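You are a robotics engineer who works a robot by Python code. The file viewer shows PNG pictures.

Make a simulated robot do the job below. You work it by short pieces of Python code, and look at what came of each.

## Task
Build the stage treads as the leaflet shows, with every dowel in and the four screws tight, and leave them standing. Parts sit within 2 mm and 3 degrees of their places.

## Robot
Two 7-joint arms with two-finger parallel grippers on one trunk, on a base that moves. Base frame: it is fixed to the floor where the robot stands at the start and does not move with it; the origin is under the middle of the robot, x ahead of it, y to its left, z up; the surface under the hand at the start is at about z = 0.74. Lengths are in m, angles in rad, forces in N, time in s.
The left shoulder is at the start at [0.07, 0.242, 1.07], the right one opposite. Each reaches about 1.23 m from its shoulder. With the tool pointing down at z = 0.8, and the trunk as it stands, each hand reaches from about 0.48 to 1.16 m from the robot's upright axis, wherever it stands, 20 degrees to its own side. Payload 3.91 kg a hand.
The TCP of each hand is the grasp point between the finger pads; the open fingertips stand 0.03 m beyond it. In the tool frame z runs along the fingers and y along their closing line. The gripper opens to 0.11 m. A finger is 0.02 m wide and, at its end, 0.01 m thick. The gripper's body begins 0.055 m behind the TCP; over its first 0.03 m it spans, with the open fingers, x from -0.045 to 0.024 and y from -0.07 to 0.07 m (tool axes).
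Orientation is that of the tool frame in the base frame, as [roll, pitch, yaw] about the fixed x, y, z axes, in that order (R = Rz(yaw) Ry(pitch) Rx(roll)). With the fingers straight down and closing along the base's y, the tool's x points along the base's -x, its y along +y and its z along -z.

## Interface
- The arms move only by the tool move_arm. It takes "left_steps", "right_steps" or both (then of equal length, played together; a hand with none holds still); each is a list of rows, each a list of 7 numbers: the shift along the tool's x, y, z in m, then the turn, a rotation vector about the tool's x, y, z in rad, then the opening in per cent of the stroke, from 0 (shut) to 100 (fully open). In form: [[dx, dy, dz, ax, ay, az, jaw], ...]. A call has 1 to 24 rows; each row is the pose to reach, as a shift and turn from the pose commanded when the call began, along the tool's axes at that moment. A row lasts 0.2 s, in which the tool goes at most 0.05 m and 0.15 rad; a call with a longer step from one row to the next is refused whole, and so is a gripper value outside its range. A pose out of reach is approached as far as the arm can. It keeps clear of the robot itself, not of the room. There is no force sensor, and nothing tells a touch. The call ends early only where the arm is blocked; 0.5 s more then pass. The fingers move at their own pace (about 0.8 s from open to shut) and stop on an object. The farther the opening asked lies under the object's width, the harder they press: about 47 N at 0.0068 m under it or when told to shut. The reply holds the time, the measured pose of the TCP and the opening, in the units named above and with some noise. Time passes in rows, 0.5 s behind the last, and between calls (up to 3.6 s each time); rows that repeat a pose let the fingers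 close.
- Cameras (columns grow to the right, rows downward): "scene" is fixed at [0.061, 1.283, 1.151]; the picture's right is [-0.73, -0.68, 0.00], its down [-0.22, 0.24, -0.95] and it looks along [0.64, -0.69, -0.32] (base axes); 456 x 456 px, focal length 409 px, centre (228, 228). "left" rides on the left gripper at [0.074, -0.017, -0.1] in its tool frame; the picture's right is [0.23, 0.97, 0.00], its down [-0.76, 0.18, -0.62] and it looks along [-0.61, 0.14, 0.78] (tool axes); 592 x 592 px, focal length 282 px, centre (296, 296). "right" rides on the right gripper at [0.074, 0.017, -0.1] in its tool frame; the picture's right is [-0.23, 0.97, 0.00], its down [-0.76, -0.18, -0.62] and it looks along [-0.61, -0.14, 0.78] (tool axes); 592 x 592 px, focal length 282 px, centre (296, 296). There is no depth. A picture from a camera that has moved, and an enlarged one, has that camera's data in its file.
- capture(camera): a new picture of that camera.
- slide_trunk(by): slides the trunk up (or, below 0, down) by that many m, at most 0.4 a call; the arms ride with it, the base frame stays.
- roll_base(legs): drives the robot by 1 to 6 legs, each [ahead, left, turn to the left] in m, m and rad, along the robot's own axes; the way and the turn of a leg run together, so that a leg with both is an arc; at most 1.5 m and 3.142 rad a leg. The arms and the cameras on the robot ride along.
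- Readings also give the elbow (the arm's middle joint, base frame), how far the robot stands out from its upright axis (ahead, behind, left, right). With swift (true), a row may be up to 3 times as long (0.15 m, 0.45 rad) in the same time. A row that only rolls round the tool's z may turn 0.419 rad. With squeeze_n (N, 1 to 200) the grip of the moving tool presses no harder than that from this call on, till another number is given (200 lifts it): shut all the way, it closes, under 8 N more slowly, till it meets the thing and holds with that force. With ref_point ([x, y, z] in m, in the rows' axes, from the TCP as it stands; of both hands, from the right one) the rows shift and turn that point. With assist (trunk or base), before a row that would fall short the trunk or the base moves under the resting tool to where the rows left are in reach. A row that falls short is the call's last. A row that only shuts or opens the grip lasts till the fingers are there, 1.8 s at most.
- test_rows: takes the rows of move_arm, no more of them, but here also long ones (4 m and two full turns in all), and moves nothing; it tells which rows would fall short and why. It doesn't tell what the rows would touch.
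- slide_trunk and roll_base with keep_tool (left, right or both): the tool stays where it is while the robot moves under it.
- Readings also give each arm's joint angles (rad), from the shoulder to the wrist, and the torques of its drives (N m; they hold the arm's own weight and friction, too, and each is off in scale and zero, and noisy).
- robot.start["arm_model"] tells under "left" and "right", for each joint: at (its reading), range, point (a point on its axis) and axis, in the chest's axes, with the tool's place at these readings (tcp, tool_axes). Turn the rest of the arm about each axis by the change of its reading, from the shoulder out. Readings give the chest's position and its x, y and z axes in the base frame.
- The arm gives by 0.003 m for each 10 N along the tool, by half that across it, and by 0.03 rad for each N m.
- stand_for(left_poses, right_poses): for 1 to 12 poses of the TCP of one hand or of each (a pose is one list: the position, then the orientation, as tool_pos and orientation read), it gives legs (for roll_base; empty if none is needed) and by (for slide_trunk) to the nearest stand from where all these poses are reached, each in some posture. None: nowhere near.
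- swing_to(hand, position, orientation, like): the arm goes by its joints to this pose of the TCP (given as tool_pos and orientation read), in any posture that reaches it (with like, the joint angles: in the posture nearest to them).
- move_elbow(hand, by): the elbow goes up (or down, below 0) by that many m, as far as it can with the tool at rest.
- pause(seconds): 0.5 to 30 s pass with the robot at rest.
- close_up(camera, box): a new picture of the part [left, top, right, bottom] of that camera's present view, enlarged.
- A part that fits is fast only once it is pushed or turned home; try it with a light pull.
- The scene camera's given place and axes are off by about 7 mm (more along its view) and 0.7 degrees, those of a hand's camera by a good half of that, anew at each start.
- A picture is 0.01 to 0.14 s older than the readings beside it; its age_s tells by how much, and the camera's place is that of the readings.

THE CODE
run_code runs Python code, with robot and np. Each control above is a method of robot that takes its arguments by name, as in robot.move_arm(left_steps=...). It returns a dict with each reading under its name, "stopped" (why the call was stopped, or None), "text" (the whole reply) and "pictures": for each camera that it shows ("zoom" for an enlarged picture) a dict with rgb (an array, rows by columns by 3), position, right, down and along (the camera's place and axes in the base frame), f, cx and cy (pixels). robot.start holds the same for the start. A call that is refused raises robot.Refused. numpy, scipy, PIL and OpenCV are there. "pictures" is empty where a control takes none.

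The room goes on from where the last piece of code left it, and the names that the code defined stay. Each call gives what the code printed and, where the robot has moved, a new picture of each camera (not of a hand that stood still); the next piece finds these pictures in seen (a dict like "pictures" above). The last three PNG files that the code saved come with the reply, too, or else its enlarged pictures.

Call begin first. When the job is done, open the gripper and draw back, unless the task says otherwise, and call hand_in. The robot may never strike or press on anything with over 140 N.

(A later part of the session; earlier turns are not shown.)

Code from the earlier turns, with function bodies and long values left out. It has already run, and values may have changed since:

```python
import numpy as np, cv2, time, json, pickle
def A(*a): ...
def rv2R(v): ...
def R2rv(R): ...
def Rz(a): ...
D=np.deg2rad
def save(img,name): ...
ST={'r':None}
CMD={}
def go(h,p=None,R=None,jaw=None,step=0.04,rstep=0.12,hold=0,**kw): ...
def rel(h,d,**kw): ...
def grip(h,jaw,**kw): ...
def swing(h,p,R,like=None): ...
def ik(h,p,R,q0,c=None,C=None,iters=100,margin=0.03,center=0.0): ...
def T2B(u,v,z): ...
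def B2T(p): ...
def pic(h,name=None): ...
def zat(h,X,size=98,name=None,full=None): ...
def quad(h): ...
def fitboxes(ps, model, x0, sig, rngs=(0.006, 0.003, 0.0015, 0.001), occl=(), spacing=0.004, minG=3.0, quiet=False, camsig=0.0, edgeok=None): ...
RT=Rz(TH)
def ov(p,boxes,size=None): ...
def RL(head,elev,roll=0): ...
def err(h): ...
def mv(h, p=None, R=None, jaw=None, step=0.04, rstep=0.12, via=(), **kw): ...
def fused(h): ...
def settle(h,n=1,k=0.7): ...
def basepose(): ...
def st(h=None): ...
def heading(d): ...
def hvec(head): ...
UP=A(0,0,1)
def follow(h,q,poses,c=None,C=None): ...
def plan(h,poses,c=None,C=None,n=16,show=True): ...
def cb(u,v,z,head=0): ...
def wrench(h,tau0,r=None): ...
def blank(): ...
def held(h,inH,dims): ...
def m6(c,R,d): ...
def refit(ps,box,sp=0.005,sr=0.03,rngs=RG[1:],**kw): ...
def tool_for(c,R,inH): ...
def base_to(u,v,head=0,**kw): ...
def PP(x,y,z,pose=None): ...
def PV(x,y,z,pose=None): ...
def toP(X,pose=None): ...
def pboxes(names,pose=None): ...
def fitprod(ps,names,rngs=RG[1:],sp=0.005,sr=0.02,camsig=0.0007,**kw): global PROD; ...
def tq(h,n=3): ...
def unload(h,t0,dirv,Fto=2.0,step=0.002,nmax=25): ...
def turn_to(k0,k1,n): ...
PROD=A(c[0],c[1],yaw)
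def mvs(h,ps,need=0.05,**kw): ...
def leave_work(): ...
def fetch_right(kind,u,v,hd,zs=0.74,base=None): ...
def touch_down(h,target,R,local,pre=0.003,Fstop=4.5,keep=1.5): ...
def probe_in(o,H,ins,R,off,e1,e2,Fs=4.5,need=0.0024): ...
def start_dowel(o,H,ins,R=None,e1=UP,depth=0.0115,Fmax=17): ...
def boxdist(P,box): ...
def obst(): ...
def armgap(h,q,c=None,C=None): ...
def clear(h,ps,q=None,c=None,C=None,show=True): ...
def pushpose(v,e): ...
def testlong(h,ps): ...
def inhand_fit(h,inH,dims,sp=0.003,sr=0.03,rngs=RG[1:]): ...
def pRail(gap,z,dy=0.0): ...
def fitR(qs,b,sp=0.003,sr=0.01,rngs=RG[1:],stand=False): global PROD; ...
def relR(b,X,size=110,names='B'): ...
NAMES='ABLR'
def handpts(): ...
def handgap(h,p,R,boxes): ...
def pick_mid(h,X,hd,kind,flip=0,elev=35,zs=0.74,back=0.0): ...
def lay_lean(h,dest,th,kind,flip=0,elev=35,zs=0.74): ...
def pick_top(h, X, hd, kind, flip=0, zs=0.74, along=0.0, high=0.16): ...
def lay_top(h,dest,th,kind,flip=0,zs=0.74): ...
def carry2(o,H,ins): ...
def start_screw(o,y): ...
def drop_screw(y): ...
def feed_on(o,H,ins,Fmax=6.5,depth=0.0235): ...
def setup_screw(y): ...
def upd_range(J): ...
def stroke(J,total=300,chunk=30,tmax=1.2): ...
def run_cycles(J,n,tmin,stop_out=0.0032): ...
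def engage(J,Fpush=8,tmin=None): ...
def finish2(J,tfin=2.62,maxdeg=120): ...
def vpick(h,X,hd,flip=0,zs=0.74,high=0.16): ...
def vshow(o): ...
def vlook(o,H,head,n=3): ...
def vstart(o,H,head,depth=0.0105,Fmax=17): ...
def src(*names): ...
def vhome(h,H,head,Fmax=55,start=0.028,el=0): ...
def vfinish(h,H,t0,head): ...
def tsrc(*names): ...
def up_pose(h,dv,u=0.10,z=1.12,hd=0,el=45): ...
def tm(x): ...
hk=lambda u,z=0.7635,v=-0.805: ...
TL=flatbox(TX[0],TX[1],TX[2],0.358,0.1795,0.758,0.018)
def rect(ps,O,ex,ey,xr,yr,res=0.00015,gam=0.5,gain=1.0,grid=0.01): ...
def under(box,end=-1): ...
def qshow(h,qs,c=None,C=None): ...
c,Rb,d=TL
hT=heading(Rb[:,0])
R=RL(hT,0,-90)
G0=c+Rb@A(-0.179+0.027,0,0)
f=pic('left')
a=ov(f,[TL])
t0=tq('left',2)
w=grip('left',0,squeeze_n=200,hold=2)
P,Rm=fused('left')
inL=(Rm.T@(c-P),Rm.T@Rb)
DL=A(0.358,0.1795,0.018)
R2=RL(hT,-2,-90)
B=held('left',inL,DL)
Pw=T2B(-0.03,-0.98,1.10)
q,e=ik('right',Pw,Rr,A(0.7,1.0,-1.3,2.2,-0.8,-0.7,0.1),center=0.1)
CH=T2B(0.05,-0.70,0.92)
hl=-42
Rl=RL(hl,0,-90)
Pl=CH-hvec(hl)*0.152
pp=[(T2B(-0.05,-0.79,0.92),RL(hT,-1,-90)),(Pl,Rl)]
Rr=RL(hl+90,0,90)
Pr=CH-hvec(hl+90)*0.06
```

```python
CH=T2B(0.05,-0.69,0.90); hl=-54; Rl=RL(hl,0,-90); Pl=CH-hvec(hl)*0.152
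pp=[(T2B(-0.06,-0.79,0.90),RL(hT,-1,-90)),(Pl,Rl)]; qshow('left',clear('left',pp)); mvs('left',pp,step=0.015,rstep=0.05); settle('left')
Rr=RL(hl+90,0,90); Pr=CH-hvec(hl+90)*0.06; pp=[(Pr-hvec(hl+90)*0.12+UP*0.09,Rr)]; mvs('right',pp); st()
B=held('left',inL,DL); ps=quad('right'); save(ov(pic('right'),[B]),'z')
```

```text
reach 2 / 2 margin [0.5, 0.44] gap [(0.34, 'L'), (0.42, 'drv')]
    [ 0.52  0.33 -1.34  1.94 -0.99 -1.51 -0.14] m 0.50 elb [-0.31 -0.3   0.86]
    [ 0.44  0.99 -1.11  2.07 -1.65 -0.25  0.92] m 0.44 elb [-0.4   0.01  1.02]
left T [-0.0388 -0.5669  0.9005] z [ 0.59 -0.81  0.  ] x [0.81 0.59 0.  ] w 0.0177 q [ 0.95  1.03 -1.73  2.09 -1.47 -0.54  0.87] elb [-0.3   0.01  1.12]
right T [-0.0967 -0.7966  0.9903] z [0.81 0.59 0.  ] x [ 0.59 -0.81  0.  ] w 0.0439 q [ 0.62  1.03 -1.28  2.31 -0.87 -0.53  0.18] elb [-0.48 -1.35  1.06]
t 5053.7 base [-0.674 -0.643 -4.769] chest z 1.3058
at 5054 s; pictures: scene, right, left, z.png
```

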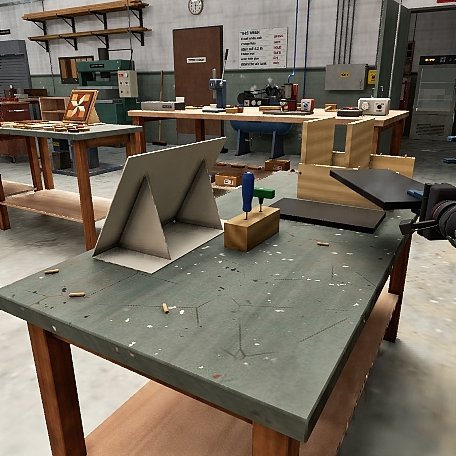

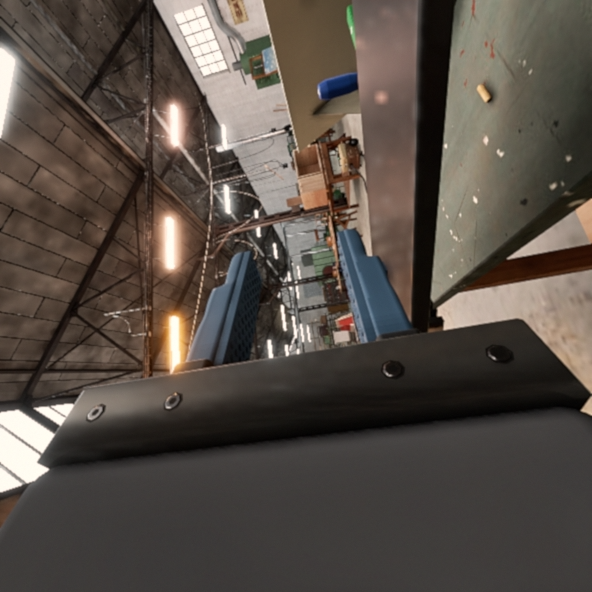

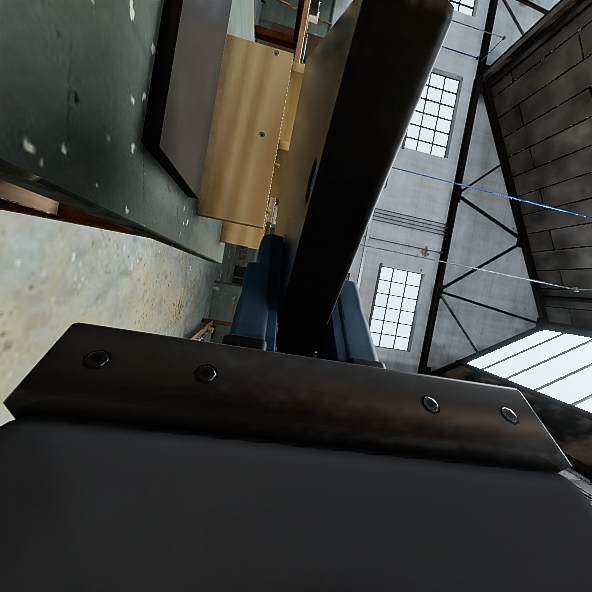

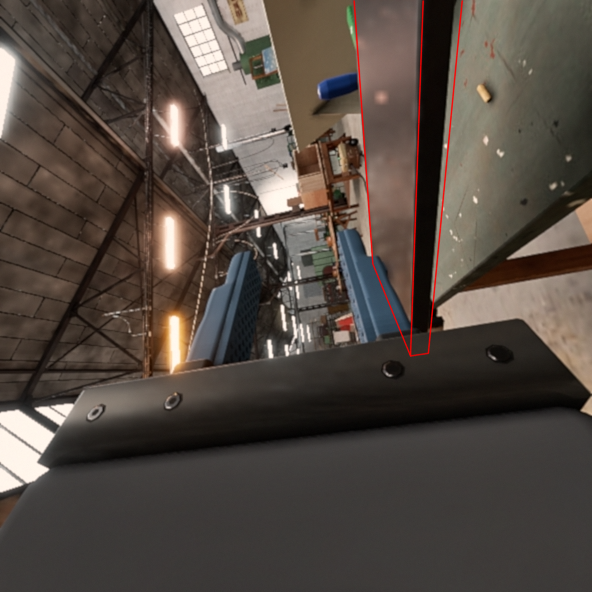

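```python
e1=hvec(hl); e2=hvec(hl+90)
mvs('right',[(Pr-e2*0.14+e1*0.13+UP*0.10,Rr)]); ps+=quad('right'); f1=pic('right')
mvs('right',[(Pr-e2*0.14+e1*0.13-UP*0.04,Rr)]); ps+=quad('right'); f2=pic('right')
mvs('right',[(Pr-e2*0.10,Rr)],jaw=35); ps+=quad('right'); f3=pic('right'); st()
B0=held('left',inL,DL); B=refit(ps,(B0[0],B0[1],A(0.357,0.1785,0.0175)),sp=0.003,sr=0.02,camsig=0.0005); print(np.round(B2T(B[0]),4),np.round(np.rad2deg(R2rv((RT@Rz(D(hl))).T@B[1])),2))
save(np.hstack([ov(f,[B]) for f in (f1,f2,f3)]),'z')
```

```text
left T [-0.0388 -0.5666  0.9005] z [ 0.59 -0.81  0.  ] x [0.81 0.59 0.  ] w 0.0177 q [ 0.95  1.03 -1.73  2.09 -1.46 -0.54  0.87] elb [-0.3   0.01  1.12]
right T [-0.0809 -0.7848  0.8994] z [0.81 0.59 0.  ] x [ 0.59 -0.81 -0.  ] w 0.0392 q [ 0.4   0.91 -1.13  2.15 -1.09 -0.43  0.26] elb [-0.51 -1.31  0.99]
t 5060.1 base [-0.674 -0.643 -4.769] chest z 1.3039
fit n 645 med mm 0.101 sd [0.4  0.43 0.26 0.37 0.52 1.37]
  refit [3.9 3.1 0.2] [-0.11 -0.19  0.14]
[ 0.0543 -0.6872  0.9   ] [ 0.22 -0.06 -0.16]
at 5060 s; pictures: scene, right, z.png
```

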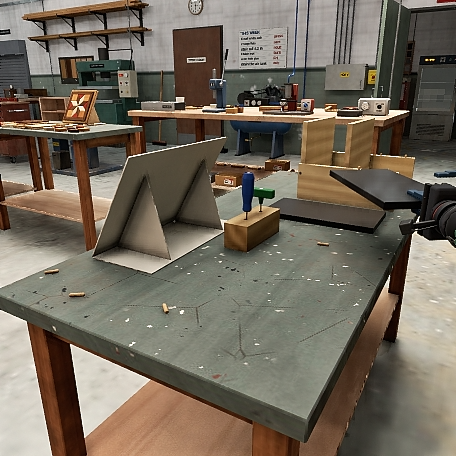

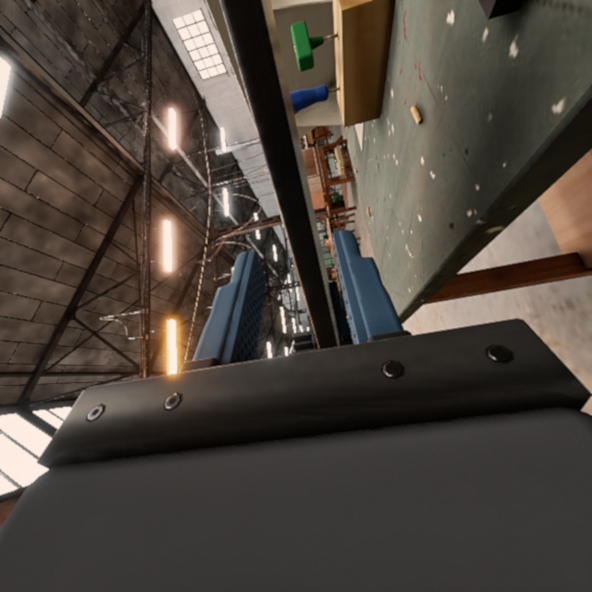

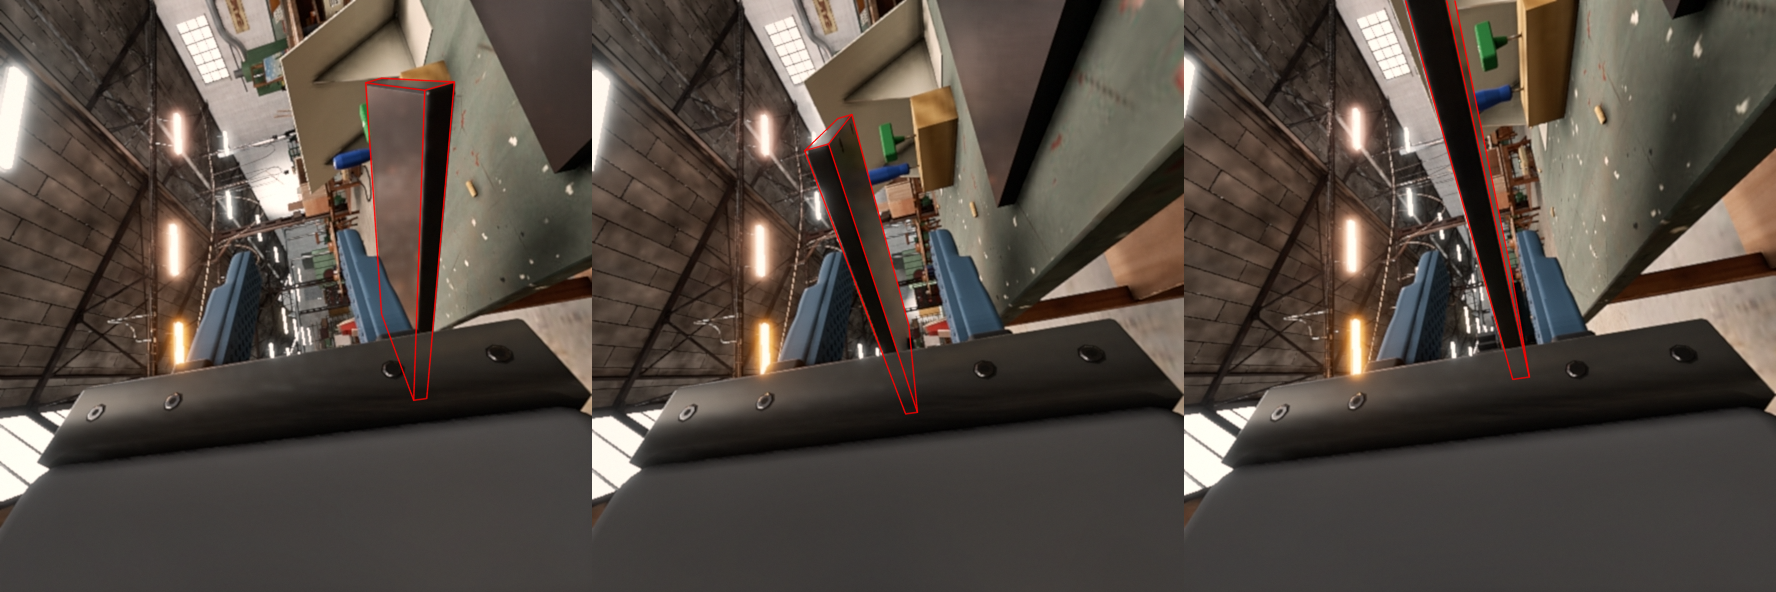

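```python
c,Rb=B[0],B[1]
Rr=np.column_stack([Rb[:,0],-Rb[:,2],Rb[:,1]]); print(np.round(np.rad2deg(R2rv(Rr@RL(hl+90,0,90).T)),2),np.linalg.det(Rr))
Pr=c-Rb[:,1]*0.060
mv('right',Pr-Rb[:,1]*0.07,Rr,step=0.015); settle('right'); t0l=tq('left',2); mv('right',Pr,Rr,step=0.012); settle('right'); t0r=tq('right',2); print(np.round(wrench('left',t0l),1),err('right'))
grip('right',0,squeeze_n=12,hold=3); w=grip('right',0,squeeze_n=200,hold=2); print(w,np.round(wrench('left',t0l),1),np.round(wrench('right',t0r),1))
P,Rm=fused('right'); inR=(Rm.T@(c-P),Rm.T@Rb); print(np.round(inR[0],4))
save(ov(pic('right'),[B]),'z')
```

```text
[ 0.12 -0.19 -0.16] 1.000000000000001
[-0.4  0.9 -0.1] (array([ 0.0013, -0.0008, -0.0008]), array([0.0006, 0.0022, 0.003 ]))
0.0175 [ 0.1 -1.9  1.4] [ 5.5  3.  -5. ]
[ 0.0001 -0.0005  0.0612]
at 5070 s; pictures: scene, right, z.png
```

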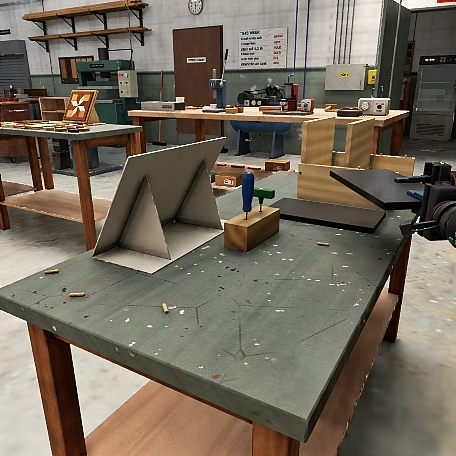

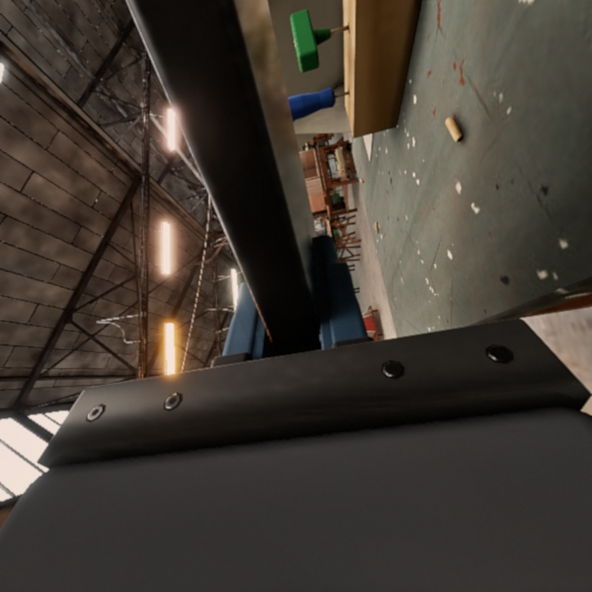

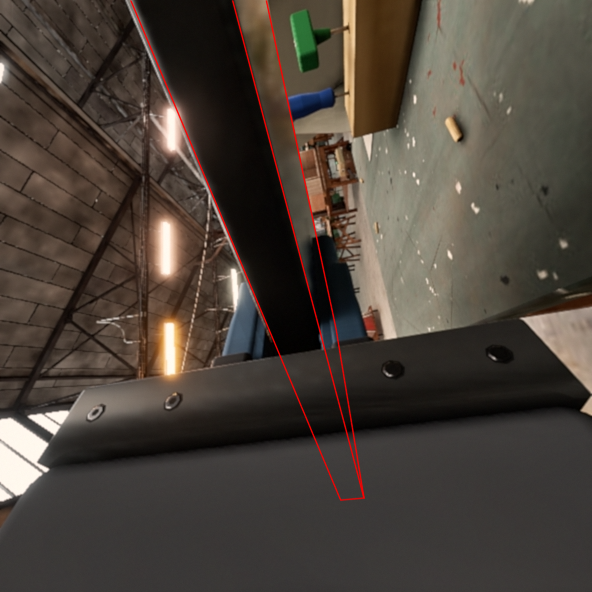

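```python
grip('left',35,hold=2); rel('left',-e1*0.11,step=0.015); print(np.round(wrench('right',t0r),1),ST['r']['right_gripper_width'])
rel('left',UP*0.12-e1*0.03,step=0.03)
qr=np.array(ST['r']['right_joint angles']); b0=basepose(); Pf=PP(0,-0.16,0.141); Rf=RL(heading(PV(0,1,0)),0,90)
for (bu,bv,bh) in [(-0.55,-0.85,-15),(-0.52,-1.0,-10),(-0.5,-1.2,0),(-0.55,-0.85,-5),(-0.6,-0.75,-15)]:
    k=cb(bu,bv,1.3,bh); m,qs,low=follow('right',qr,[(Pf+UP*0.08-hvec(0)*0.06,Rf),(Pf,Rf)],**k); print((bu,bv,bh),round(m,2)); qshow('right',qs,**k)
    for o in plan('left',[(T2B(0.12,-0.93,0.97),RL(-90,20)),(T2B(0.10,-1.25,1.08),RL(-45,70))],n=6,show=False,**k)[:1]: print('  left'); qshow('left',[o[1]]+o[2],**k)
B=held('right',inR,DL); save(ov(pic('left'),[B]),'z')
```

```text
[2.8 1.  6. ] 0.0181
(-0.55, -0.85, -15) 0.26
    [ 0.44  0.98 -1.1   2.25 -0.8  -0.9   0.06] m 0.26 elb [-0.5  -1.56  1.01]
    [ 0.42  0.85 -1.09  2.03 -0.91 -0.8   0.14] m 0.48 elb [-0.48 -1.52  0.96]
  left
    [ 0.34  0.71 -0.55  2.03 -1.58  0.85 -0.75] m 0.48 elb [-0.16 -0.36  0.92]
    [ 1.31  0.18 -1.36  1.71 -2.08  1.55  0.93] m 0.45 elb [ 0.1  -0.71  1.17]
(-0.52, -1.0, -10) 0.17
    [ 0.36  0.79 -1.16  2.34 -0.87 -1.16 -0.14] m 0.17 elb [-0.4  -1.64  0.93]
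    [ 0.34  0.71 -1.13  2.12 -0.95 -1.02 -0.03] m 0.39 elb [-0.39 -1.61  0.9 ]
  left
    [ 0.19  0.84 -0.4   2.08 -1.35  0.93 -0.96] m 0.43 elb [-0.23 -0.41  0.95]
    [ 1.24  0.34 -1.32  1.99 -2.08  1.61  0.93] m 0.40 elb [ 0.11 -0.72  1.15]
(-0.5, -1.2, 0) 0.22
    [ 0.26  0.48 -1.19  2.29 -1.06 -1.39 -0.35] m 0.22 elb [-0.28 -1.66  0.82]
    [ 0.21  0.45 -1.1   2.09 -1.09 -1.22 -0.22] m 0.42 elb [-0.3  -1.65  0.81]
  left
    [ 0.24  1.   -0.44  1.95 -1.    1.08 -1.28] m 0.56 elb [-0.32 -0.51  1.02]
    [ 1.2   0.53 -1.28  2.2  -2.02  1.58  0.78] m 0.32 elb [ 0.03 -0.72  1.14]
(-0.55, -0.85, -5) 0.19
    [ 0.28  1.16 -1.01  2.32 -0.87 -1.03  0.2 ] m 0.19 elb [-0.45 -1.59  1.07]
    [ 0.29  1.02 -1.01  2.1  -0.96 -0.93  0.26] m 0.41 elb [-0.43 -1.55  1.01]
  left
    [ 0.54  0.59 -0.79  1.94 -1.56  0.85 -0.78] m 0.57 elb [-0.17 -0.36  0.92]
    [ 1.38 -0.01 -1.45  1.6  -2.03  1.47  0.89] m 0.39 elb [ 0.07 -0.71  1.21]
(-0.6, -0.75, -15) 0.4
    [ 0.47  1.06 -1.02  2.11 -0.79 -0.72  0.2 ] m 0.40 elb [-0.56 -1.49  1.05]
    [ 0.46  0.91 -1.01  1.89 -0.94 -0.63  0.28] m 0.62 elb [-0.53 -1.44  0.99]
  left
    [ 0.95  0.78 -1.29  1.86 -1.32  0.41 -0.77] m 0.65 elb [-0.05 -0.28  1.07]
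    [ 1.49  0.02 -1.56  1.39 -1.91  1.33  0.88] m 0.42 elb [ 0.05 -0.7   1.26]
at 5075 s; pictures: scene, left, z.png
```

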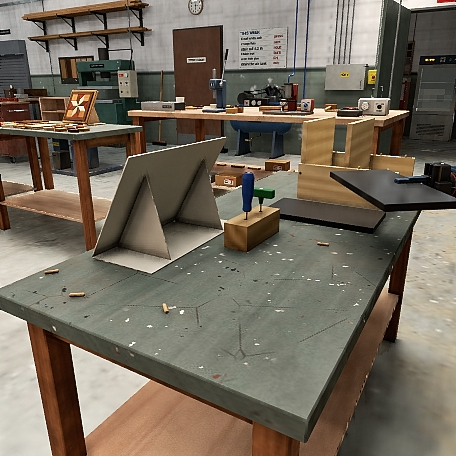

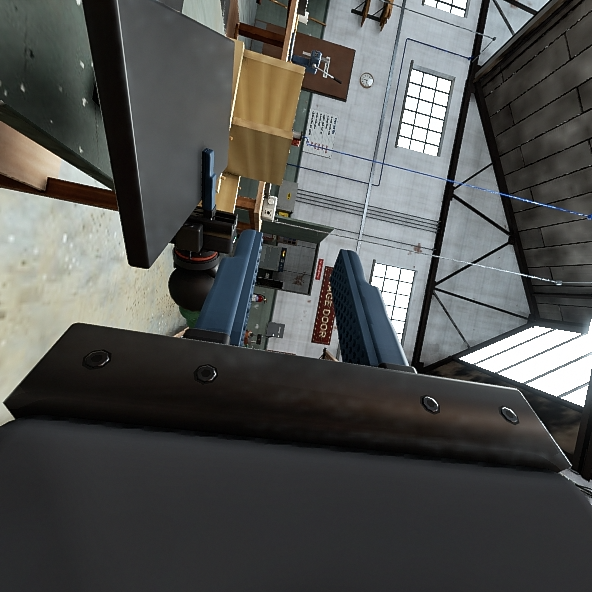

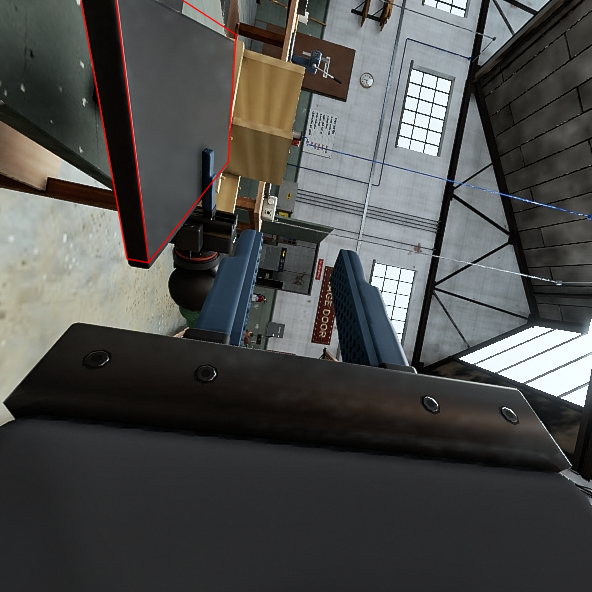

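```python
def relpose(P,hd,nb):
    # where a pose (T position, heading) at the new base nb is now
    b=basepose(); d=B2T(P)-A(nb[0],nb[1],0); d=Rz(D(b[2]-nb[2]))@d; return T2B(b[0]+d[0],b[1]+d[1],d[2]),hd+b[2]-nb[2]
nb=(-0.53,-0.95,-8)
Pc,hc=relpose(T2B(0.025,-1.2,0.96),-1,nb); print(np.round(B2T(Pc),3),hc)
pp=[(CMD['right'][0]+UP*0.06,CMD['right'][1]),(Pc,RL(hc,0,90))]; qshow('right',clear('right',pp)); mvs('right',pp,step=0.02,rstep=0.06)
Pw,hw=relpose(T2B(0.12,-0.80,1.10),-70,nb); Rw=RL(hw,30); print(np.round(B2T(Pw),3))
q,e=ik('left',Pw,Rw,A(1.0,1.3,-1.3,2.1,-1.0,0.6,-1.0),center=0.1); print(np.round(q,2),e)
try: swing('left',Pw,Rw,like=q)
except robot.Refused as ex: print(ex)
st(); blank()
```

```text
[-0.106 -0.861  0.96 ] 2.2309019825437133
  reach 2 / 2 margin [0.44, 0.18] gap [(0.24, 'L'), (0.35, 'L')]
    [ 0.67  0.78 -1.25  2.07 -0.74 -0.49  0.04] m 0.44 elb [-0.39 -1.27  0.99]
    [ 0.36  0.92 -1.12  2.33 -0.86 -1.11 -0.02] m 0.18 elb [-0.52 -1.31  0.98]
[-0.033 -0.457  1.1  ]
[ 1.08  1.33 -1.28  2.25 -1.45  0.47 -0.37] 1.227787810345079e-10
left T [-0.0337 -0.4572  1.1005] z [ 0.34 -0.79 -0.5 ] x [ 0.2  -0.46  0.86] w 0.0389 q [ 1.06  1.34 -1.25  2.28 -1.48  0.49 -0.34] elb [-0.4   0.1   1.24]
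right T [-0.1049 -0.8624  0.9596] z [ 1.    0.04 -0.  ] x [ 0.04 -1.    0.  ] w 0.0181 q [ 0.42  0.95 -1.19  2.34 -0.87 -1.15  0.01] elb [-0.51 -1.32  1.  ]
t 5080.9 base [-0.674 -0.643 -4.769] chest z 1.3036
at 5081 s; pictures: scene, right, left
```

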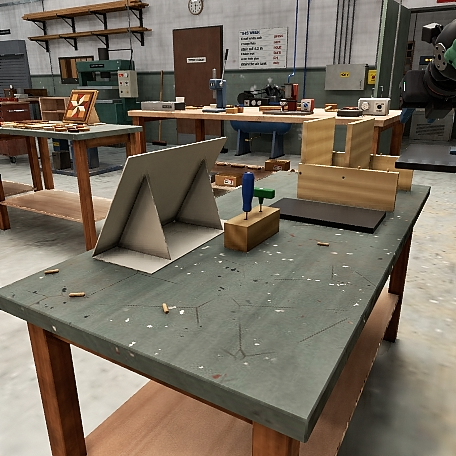

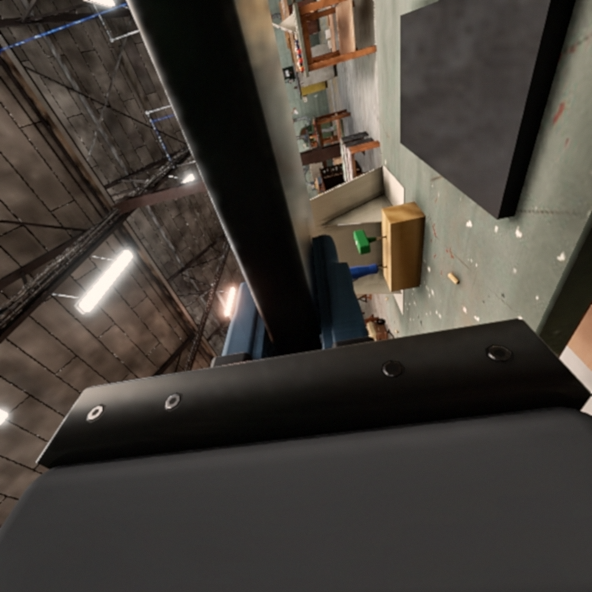

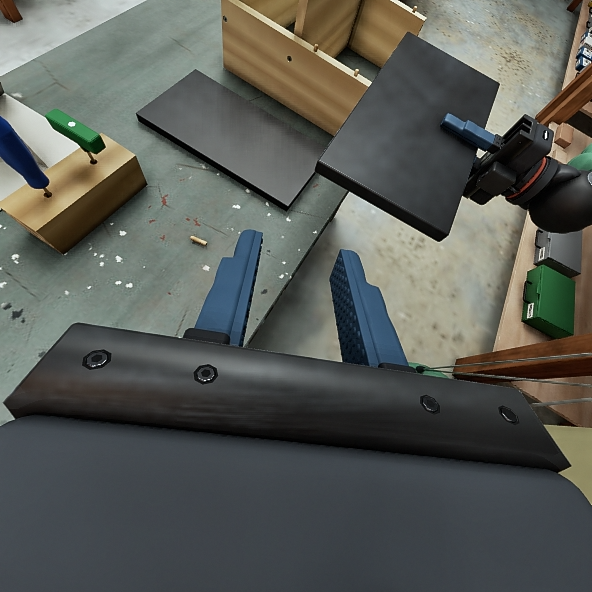

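```python
base_to(-0.505,-0.66,-8); st(); print(np.round(B2T(held('right',inR,DL)[0]),3))
base_to(-0.505,-0.95,-8); st()
B=held('right',inR,DL); print(np.round(toP(B[0]),4),heading(B[1][:,1]))
save(ov(pic('left'),[B]+pboxes(NAMES)),'z')
```

```text
base [-0.509 -0.661 -8.035]
left T [ 0.1442 -0.5108  1.0988] z [ 0.3  -0.81 -0.5 ] x [ 0.17 -0.47  0.87] w 0.0389 q [ 1.06  1.34 -1.25  2.28 -1.48  0.49 -0.34] elb [-0.19  0.06  1.24]
right T [ 0.0509 -0.9089  0.9592] z [ 1.   -0.02  0.  ] x [-0.02 -1.    0.  ] w 0.0181 q [ 0.42  0.95 -1.19  2.34 -0.87 -1.15  0.01] elb [-0.38 -1.35  1.  ]
t 5083.9 base [-0.509 -0.661 -8.035] chest z 1.3034
[ 0.112 -0.91   0.96 ]
base [-0.506 -0.949 -8.264]
left T [ 0.1484 -0.8015  1.0999] z [ 0.29 -0.81 -0.5 ] x [ 0.17 -0.47  0.86] w 0.0389 q [ 1.06  1.34 -1.25  2.28 -1.48  0.49 -0.34] elb [-0.19 -0.23  1.24]
right T [ 0.0532 -1.2002  0.9582] z [ 1.   -0.02  0.  ] x [-0.02 -1.    0.  ] w 0.0181 q [ 0.42  0.95 -1.19  2.34 -0.87 -1.15  0.01] elb [-0.38 -1.64  1.  ]
t 5086.5 base [-0.506 -0.949 -8.264] chest z 1.3047
[ 0.003  -0.1292  0.2187] -1.1880527948420283
at 5087 s; pictures: scene, right, left, z.png
```

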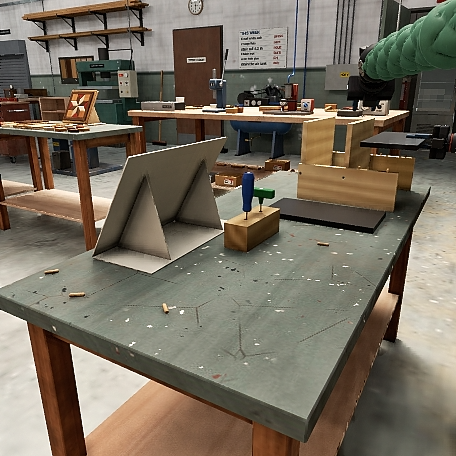

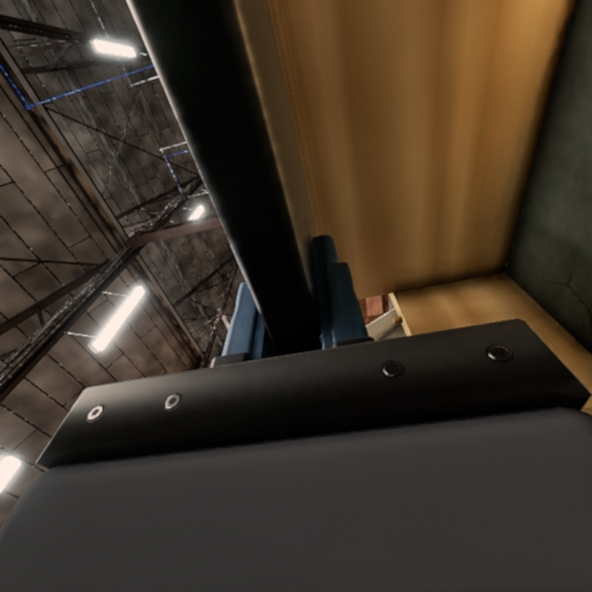

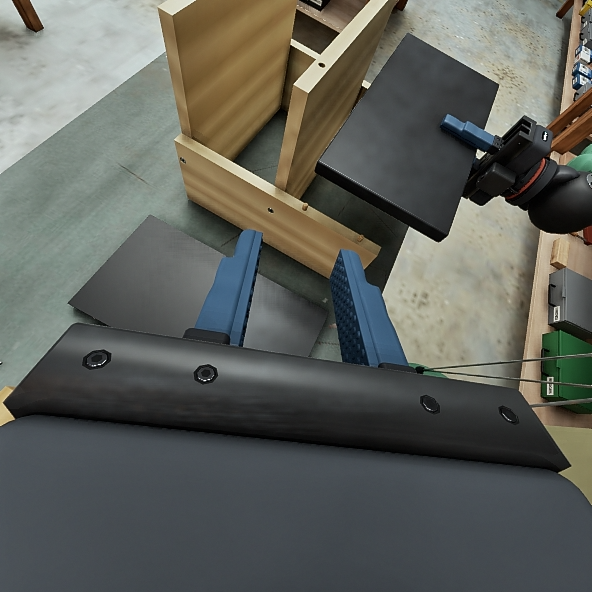

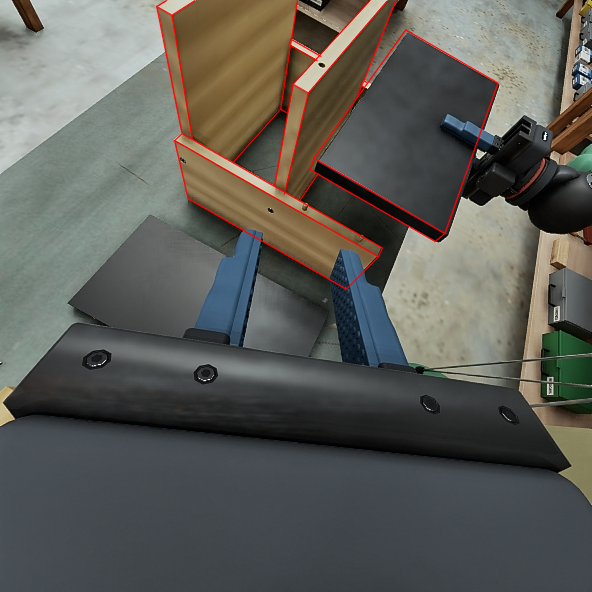

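```python
s='''
def relfit(ps,box,names,rngs=(0.005,0.003,0.0015,0.001),shrink=A(0.001,0.001,0.0005),sp=0.004,sr=0.015,occl=()):
    # joint fit of the frame and a held board; returns board box (left-camera world) and the frame's pose
    m=m6(box[0],box[1],np.array(box[2])-shrink)
    x=fitboxes(ps,lambda x:pboxes(names,x[:3])+m(x[3:]),np.r_[PROD,np.zeros(6)],[0.004,0.004,0.015]+[sp]*3+[sr]*3,rngs=rngs,camsig=0.0007,occl=occl)
    b=m(x[3:])[0]; pose=x[:3]; Rp=Rz(pose[2])
    print('  in frame',np.round(toP(b[0],pose)*1000,1),'rot',np.round(np.rad2deg(R2rv(Rp.T@b[1])),2),'| frame moved',np.round((RT.T@np.r_[(pose-PROD)[:2],0])[:2]*1000,1),round(np.rad2deg(pose[2]-PROD[2]),2))
    return (b[0],b[1],box[2]),pose
def put(h,inH,x,y,z,rv=(0,0,0),**kw):
    Rb=Rz(PROD[2])@rv2R(np.deg2rad(np.array(rv,float))); return mv(h,*tool_for(PP(x,y,z),Rb,inH),**kw)
'''
open('/workdir/lib19.py','a').write(s); exec(compile(open('/workdir/lib19.py').read(),'/workdir/lib19.py','exec'))
print(np.round(np.rad2deg(R2rv(Rz(PROD[2]).T@B[1])),2))
fitprod(quad('left'),NAMES,occl=[B])
YT=-0.0994
put('right',inR,0,YT-0.012,0.141+0.027,step=0.015); settle('right')
pp=[(T2B(0.12,-0.90,0.99),RL(-88,15))]; clear('left',pp); mvs('left',pp,jaw=70); ps=quad('left'); f1=pic('left')
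pp=[(T2B(0.09,-0.98,1.10),RL(-75,45)),(T2B(0.06,-1.18,1.08),RL(-50,60))]; clear('left',pp); print([handgap('left',p,r,pboxes(NAMES)) for p,r in pp])
B,pose=relfit(ps,held('right',inR,DL),NAMES); save(ov(f1,[B]+pboxes(NAMES,pose)),'z')
```

```text
[ 0.11 -0.2  -0.16]
  prod moved [ 0.7 -1.1] 0.02 at [ 0.2442 -1.202 ] -91.01
  reach 1 / 1 margin [0.41] gap [(0.2, 'drv')]
  reach 2 / 2 margin [0.18, 0.36] gap [(0.28, 'A'), (0.25, 'A')]
[[0.188, 0.237, 0.229], [0.173, 0.223, 0.212]]
fit n 663 med mm 0.086 sd [0.69 0.69 0.43 0.68 0.71 0.15 0.47 1.39 0.52]
  in frame [   0.1 -115.3  167.5] rot [-0.37  0.12  0.06] | frame moved [-0.2  0.4] -0.09
at 5090 s; pictures: scene, right, left, z.png
```

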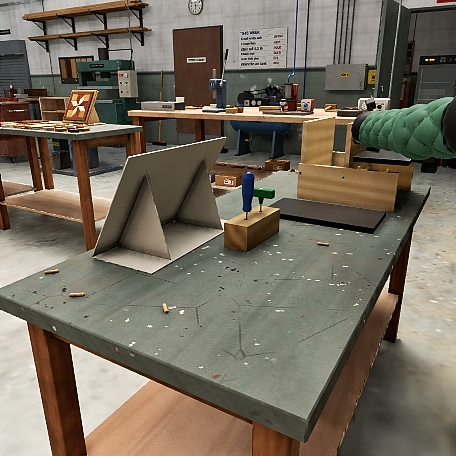

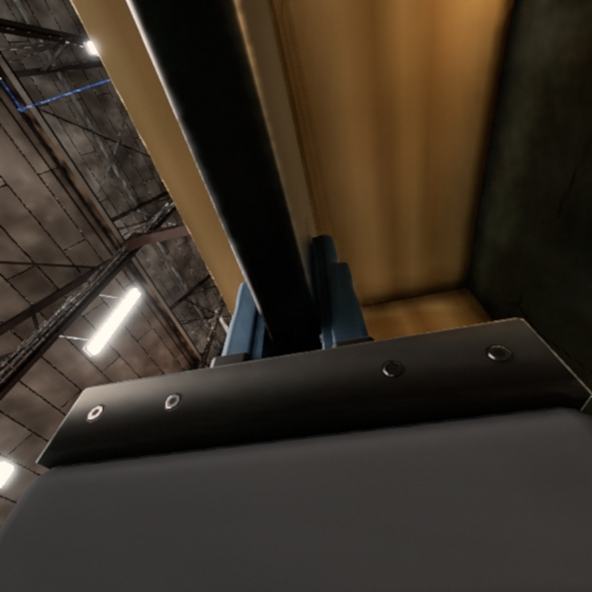

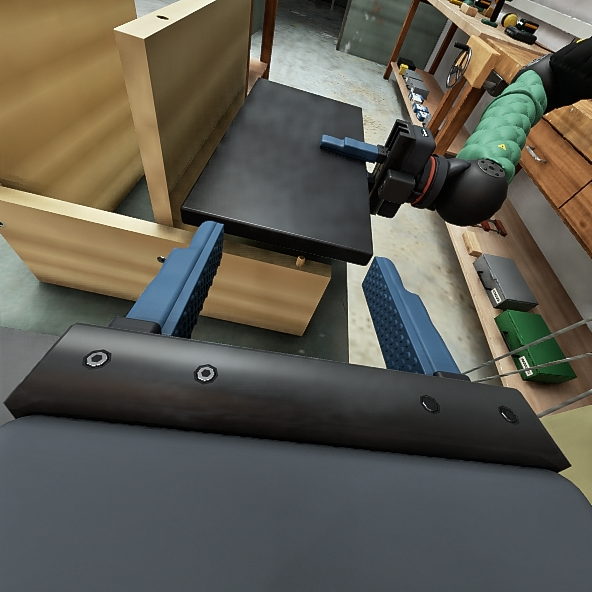

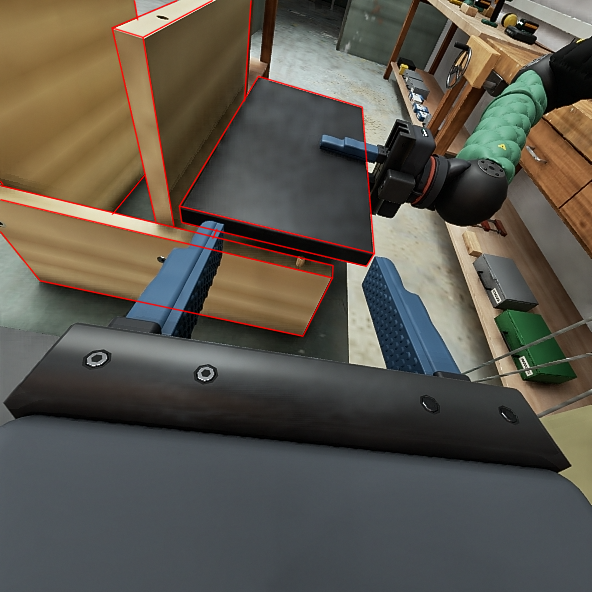

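```python
mvs('left',pp[:1]); ps+=quad('left'); f2=pic('left'); mvs('left',[(T2B(0.09,-1.16,1.10),RL(-55,62))]); ps+=quad('left'); f3=pic('left')
B,pose=relfit(ps,B,NAMES); save(np.hstack([ov(f,[B]+pboxes(NAMES,pose)) for f in (f2,f3)]),'z')
```

```text
fit n 1595 med mm 0.093 sd [0.41 0.4  0.3  0.4  0.41 0.11 0.43 1.2  0.31]
  in frame [   0.3 -115.2  167.5] rot [-0.39  0.1   0.01] | frame moved [-1.3  0.3] -0.07
at 5095 s; pictures: scene, left, z.png
```

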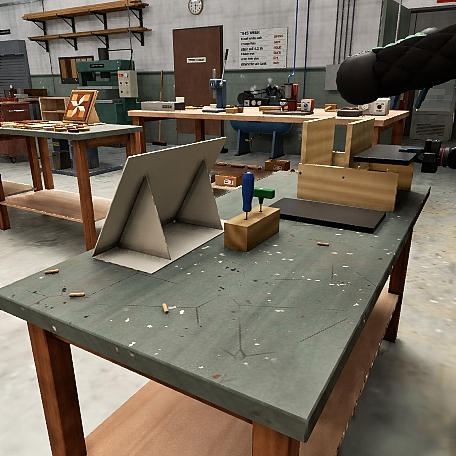

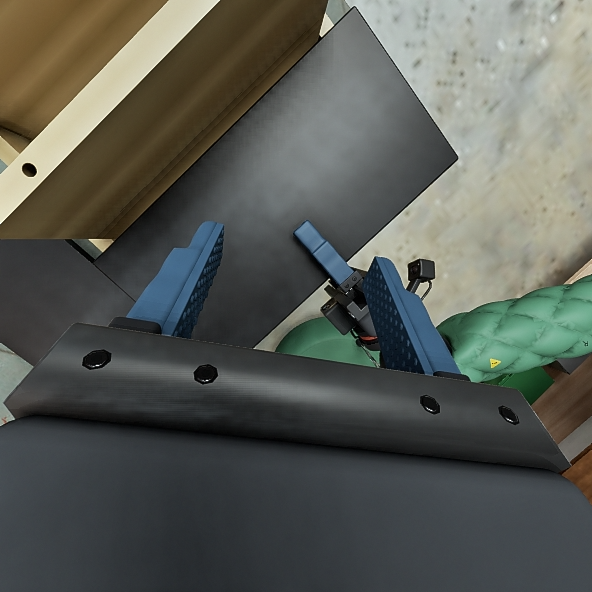

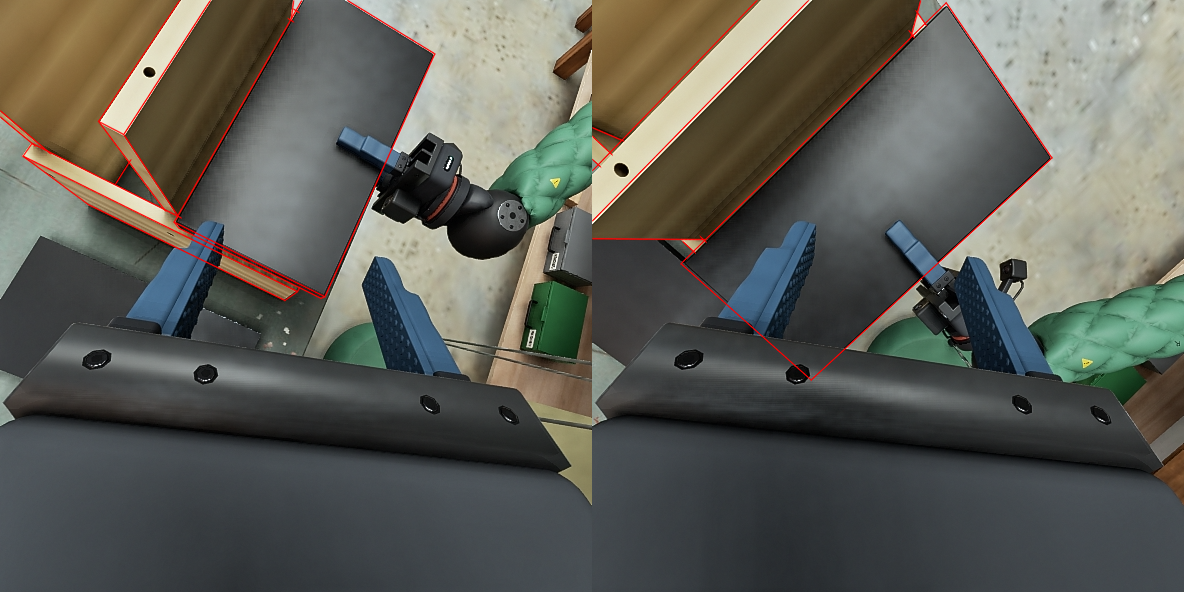

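```python
def reanchor(h,B,pose):
    c=PP(*toP(B[0],pose)); Rb=Rz(PROD[2])@Rz(pose[2]).T@B[1]; P,Rm=fused(h); return (Rm.T@(c-P),Rm.T@Rb)
inR=reanchor('right',B,pose); print(np.round(inR[0],4))
put('right',inR,0,YT-0.003,0.141+0.0135,step=0.006); settle('right')
Rv=RL(-91,0,-90); pp=[(T2B(0.09,-0.97,1.10),RL(-75,45)),(T2B(0.12,-0.90,0.99),RL(-88,15)),(T2B(0.14,-0.91,0.95),Rv),(T2B(0.146,-0.945,0.868),Rv)]; qshow('left',clear('left',pp)); mvs('left',pp,jaw=70)
def gapview(h,x,zc=0.14,yr=(-0.2,0.0),zr=(0.12,0.17),ys=(-0.02,-0.06,-0.12,-0.17),size=130,gain=1.3):
    f=pic(h); zs=[zat(h,PP(x,y,zc),size,full=f) for y in ys]
    return rect(zs,PP(x,0,0),PV(0,1,0),UP,yr,zr,gain=gain,gam=0.6)[::-1]
save(gapview('left',-0.170),'z')
```

```text
[-0.001  -0.0006  0.0572]
  reach 4 / 4 margin [0.17, 0.4, 0.57, 0.71] gap [(0.29, 'A'), (0.2, 'drv'), (0.15, 'drv'), (0.17, 'drv')]
    [ 1.18  0.97 -1.3   2.34 -1.91  0.9   0.21] m 0.17 elb [-0.03 -0.35  1.19]
    [ 0.67  1.08 -1.08  2.11 -0.9   0.48 -1.24] m 0.40 elb [-0.15 -0.29  1.1 ]
    [ 0.65  1.   -1.14  1.94 -0.28  0.59 -0.34] m 0.57 elb [-0.14 -0.32  1.06]
    [ 0.58  0.88 -1.15  1.8  -0.32  0.62 -0.41] m 0.71 elb [-0.13 -0.36  1.01]
at 5105 s; pictures: scene, right, left, z.png
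```

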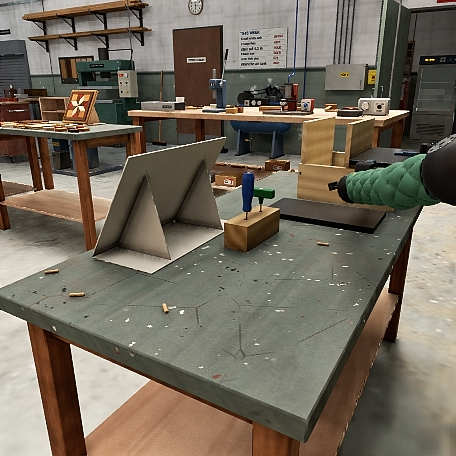

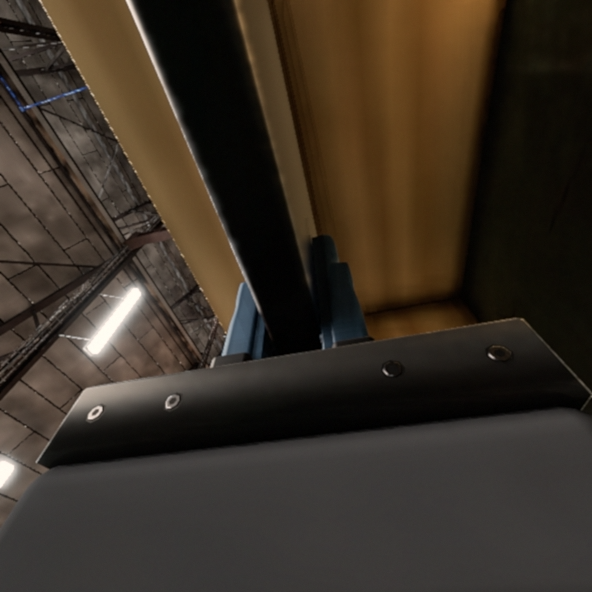

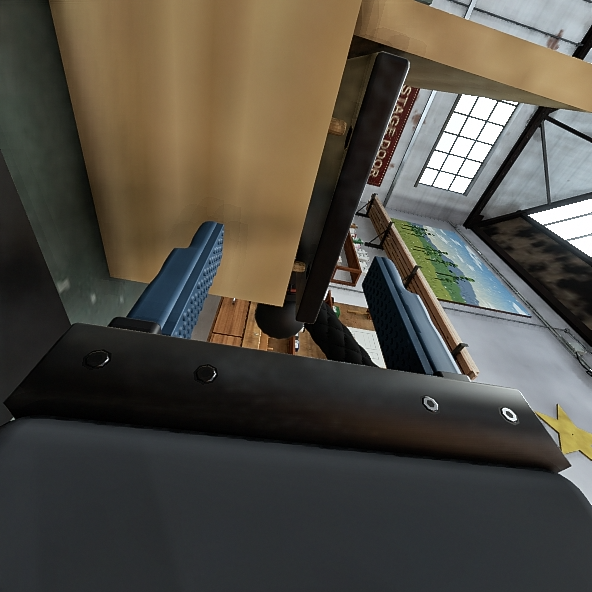

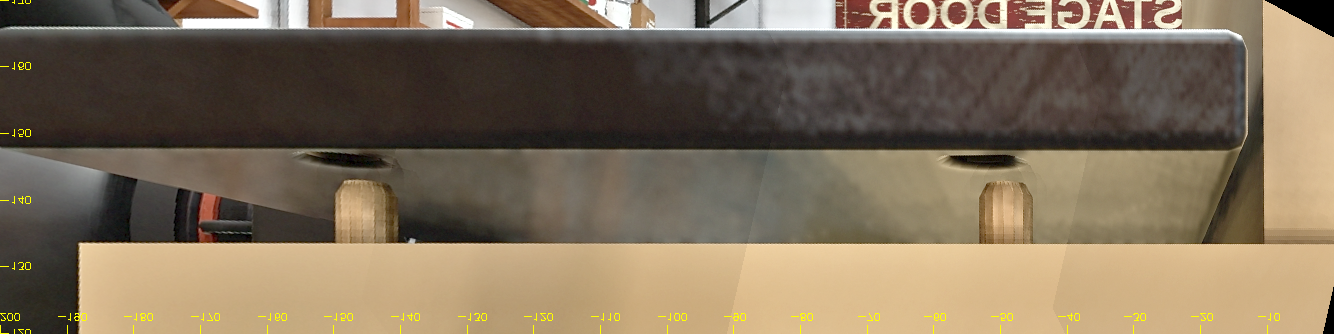

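```python
put('right',inR,0,YT+0.0003,0.141+0.0125,step=0.002); settle('right',k=0.5); a=gapview('left',-0.170)
P0,R0=CMD['right'][:2]; t0R=tq('right',3); log=[]
for k in range(1,14):
    go('right',P0-UP*0.001*k,R0,verbose=False); F=wrench('right',t0R); P,Rm=fused('right'); cc=toP(P+Rm@inR[0])
    log.append('%.1f %s'%((cc[2]-0.141)*1000,np.round(F,0)))
    if F[2]<-13 or np.linalg.norm(F[:2])>12: break
print('\n'.join(log)); save(np.vstack([a,gapview('left',-0.170)]),'z')
```

```text
12.4 [-4. -1. -2.]
11.2 [-1. -1.  1.]
9.9 [-0. -2. -0.]
9.1 [-3. -1. -2.]
8.9 [-3. -4. -3.]
7.9 [1. 1. 0.]
7.8 [-3.  0. -4.]
7.3 [-7. -2. -2.]
7.0 [ -3.  -0. -12.]
6.2 [  0.   2. -12.]
7.0 [ -0.   2. -15.]
at 5113 s; pictures: scene, right, z.png
```

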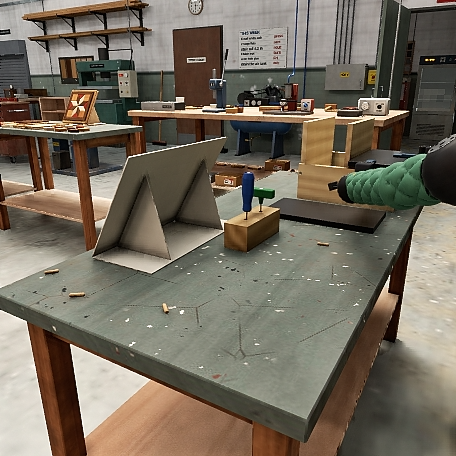

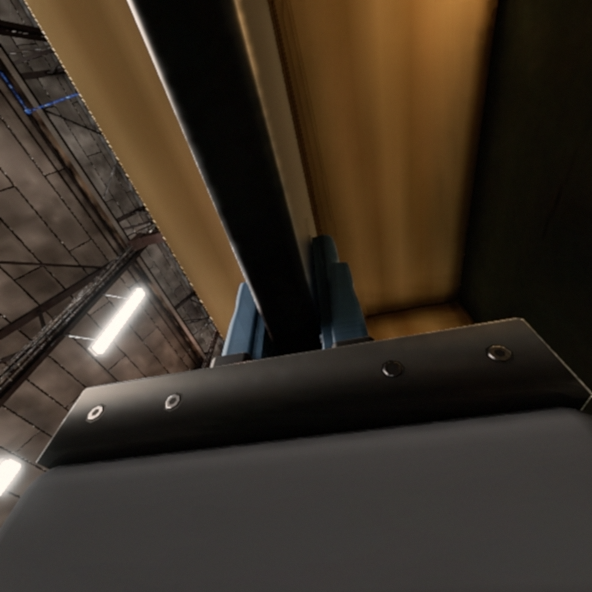

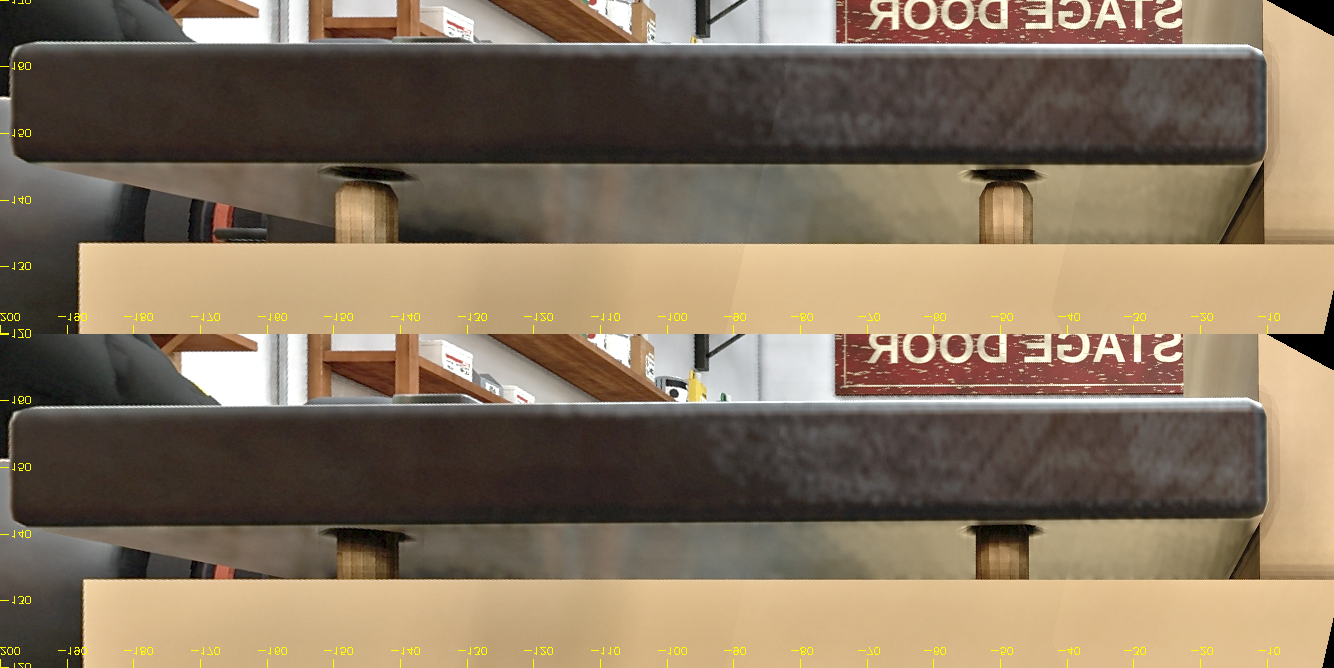

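```python
print(unload('right',t0R,-UP,Fto=7)); grip('right',35,hold=2); R0=CMD['right'][1]; rel('right',-R0[:,2]*0.09,step=0.015)
pp=[(T2B(0.02,-1.25,1.0),R0),(T2B(0.05,-1.50,1.08),RL(20,0,90))]; qshow('right',clear('right',pp)); mvs('right',pp)
Rv=RL(89,0,90); 
for o in plan('right',[(T2B(0.14,-1.52,1.05),Rv),(T2B(0.14,-1.46,0.868),Rv),(T2B(0.148,-1.39,0.90),RL(89,5))],n=12,show=False)[:3]: print(round(o[0],2)); qshow('right',[o[1]]+o[2])
save(gapview('left',-0.170),'z')
```

```text
3.8783093786871246
  reach 2 / 2 margin [0.08, 0.33] gap [(0.23, 'R'), (0.28, 'R')]
    [ 0.37  1.08 -1.1   2.44 -0.82 -1.11  0.04] m 0.08 elb [-0.42 -1.68  1.04]
    [ 0.37  1.64 -0.92  2.18 -1.54 -0.5   1.3 ] m 0.33 elb [-0.53 -1.74  1.32]
0.5
    [ 0.65  1.11 -0.76  1.44 -0.35  1.5  -0.09] m 0.50 elb [-0.36 -1.7   1.11]
    [ 0.58  0.97 -0.9   1.31 -0.42  1.47 -0.32] m 0.54 elb [-0.33 -1.66  1.04]
    [ 0.51  0.93 -0.74  1.48 -0.6   1.34 -1.72] m 0.67 elb [-0.34 -1.65  1.02]
0.03
    [ 1.84  1.08 -2.49  1.44 -2.83 -1.49  2.49] m 0.03 elb [-0.27 -1.71  1.35]
    [ 1.44  0.95 -2.32  1.31 -2.83 -1.44  2.3 ] m 0.04 elb [-0.2  -1.67  1.23]
    [ 1.57  0.94 -2.38  1.48 -2.83 -1.24  0.75] m 0.03 elb [-0.19 -1.67  1.27]
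-1
    [ 0.39  0.68  0.03  1.44  2.27 -1.79 -2.82] m 0.18 elb [-0.33 -1.57  0.93]
at 5120 s; pictures: scene, right, z.png
```

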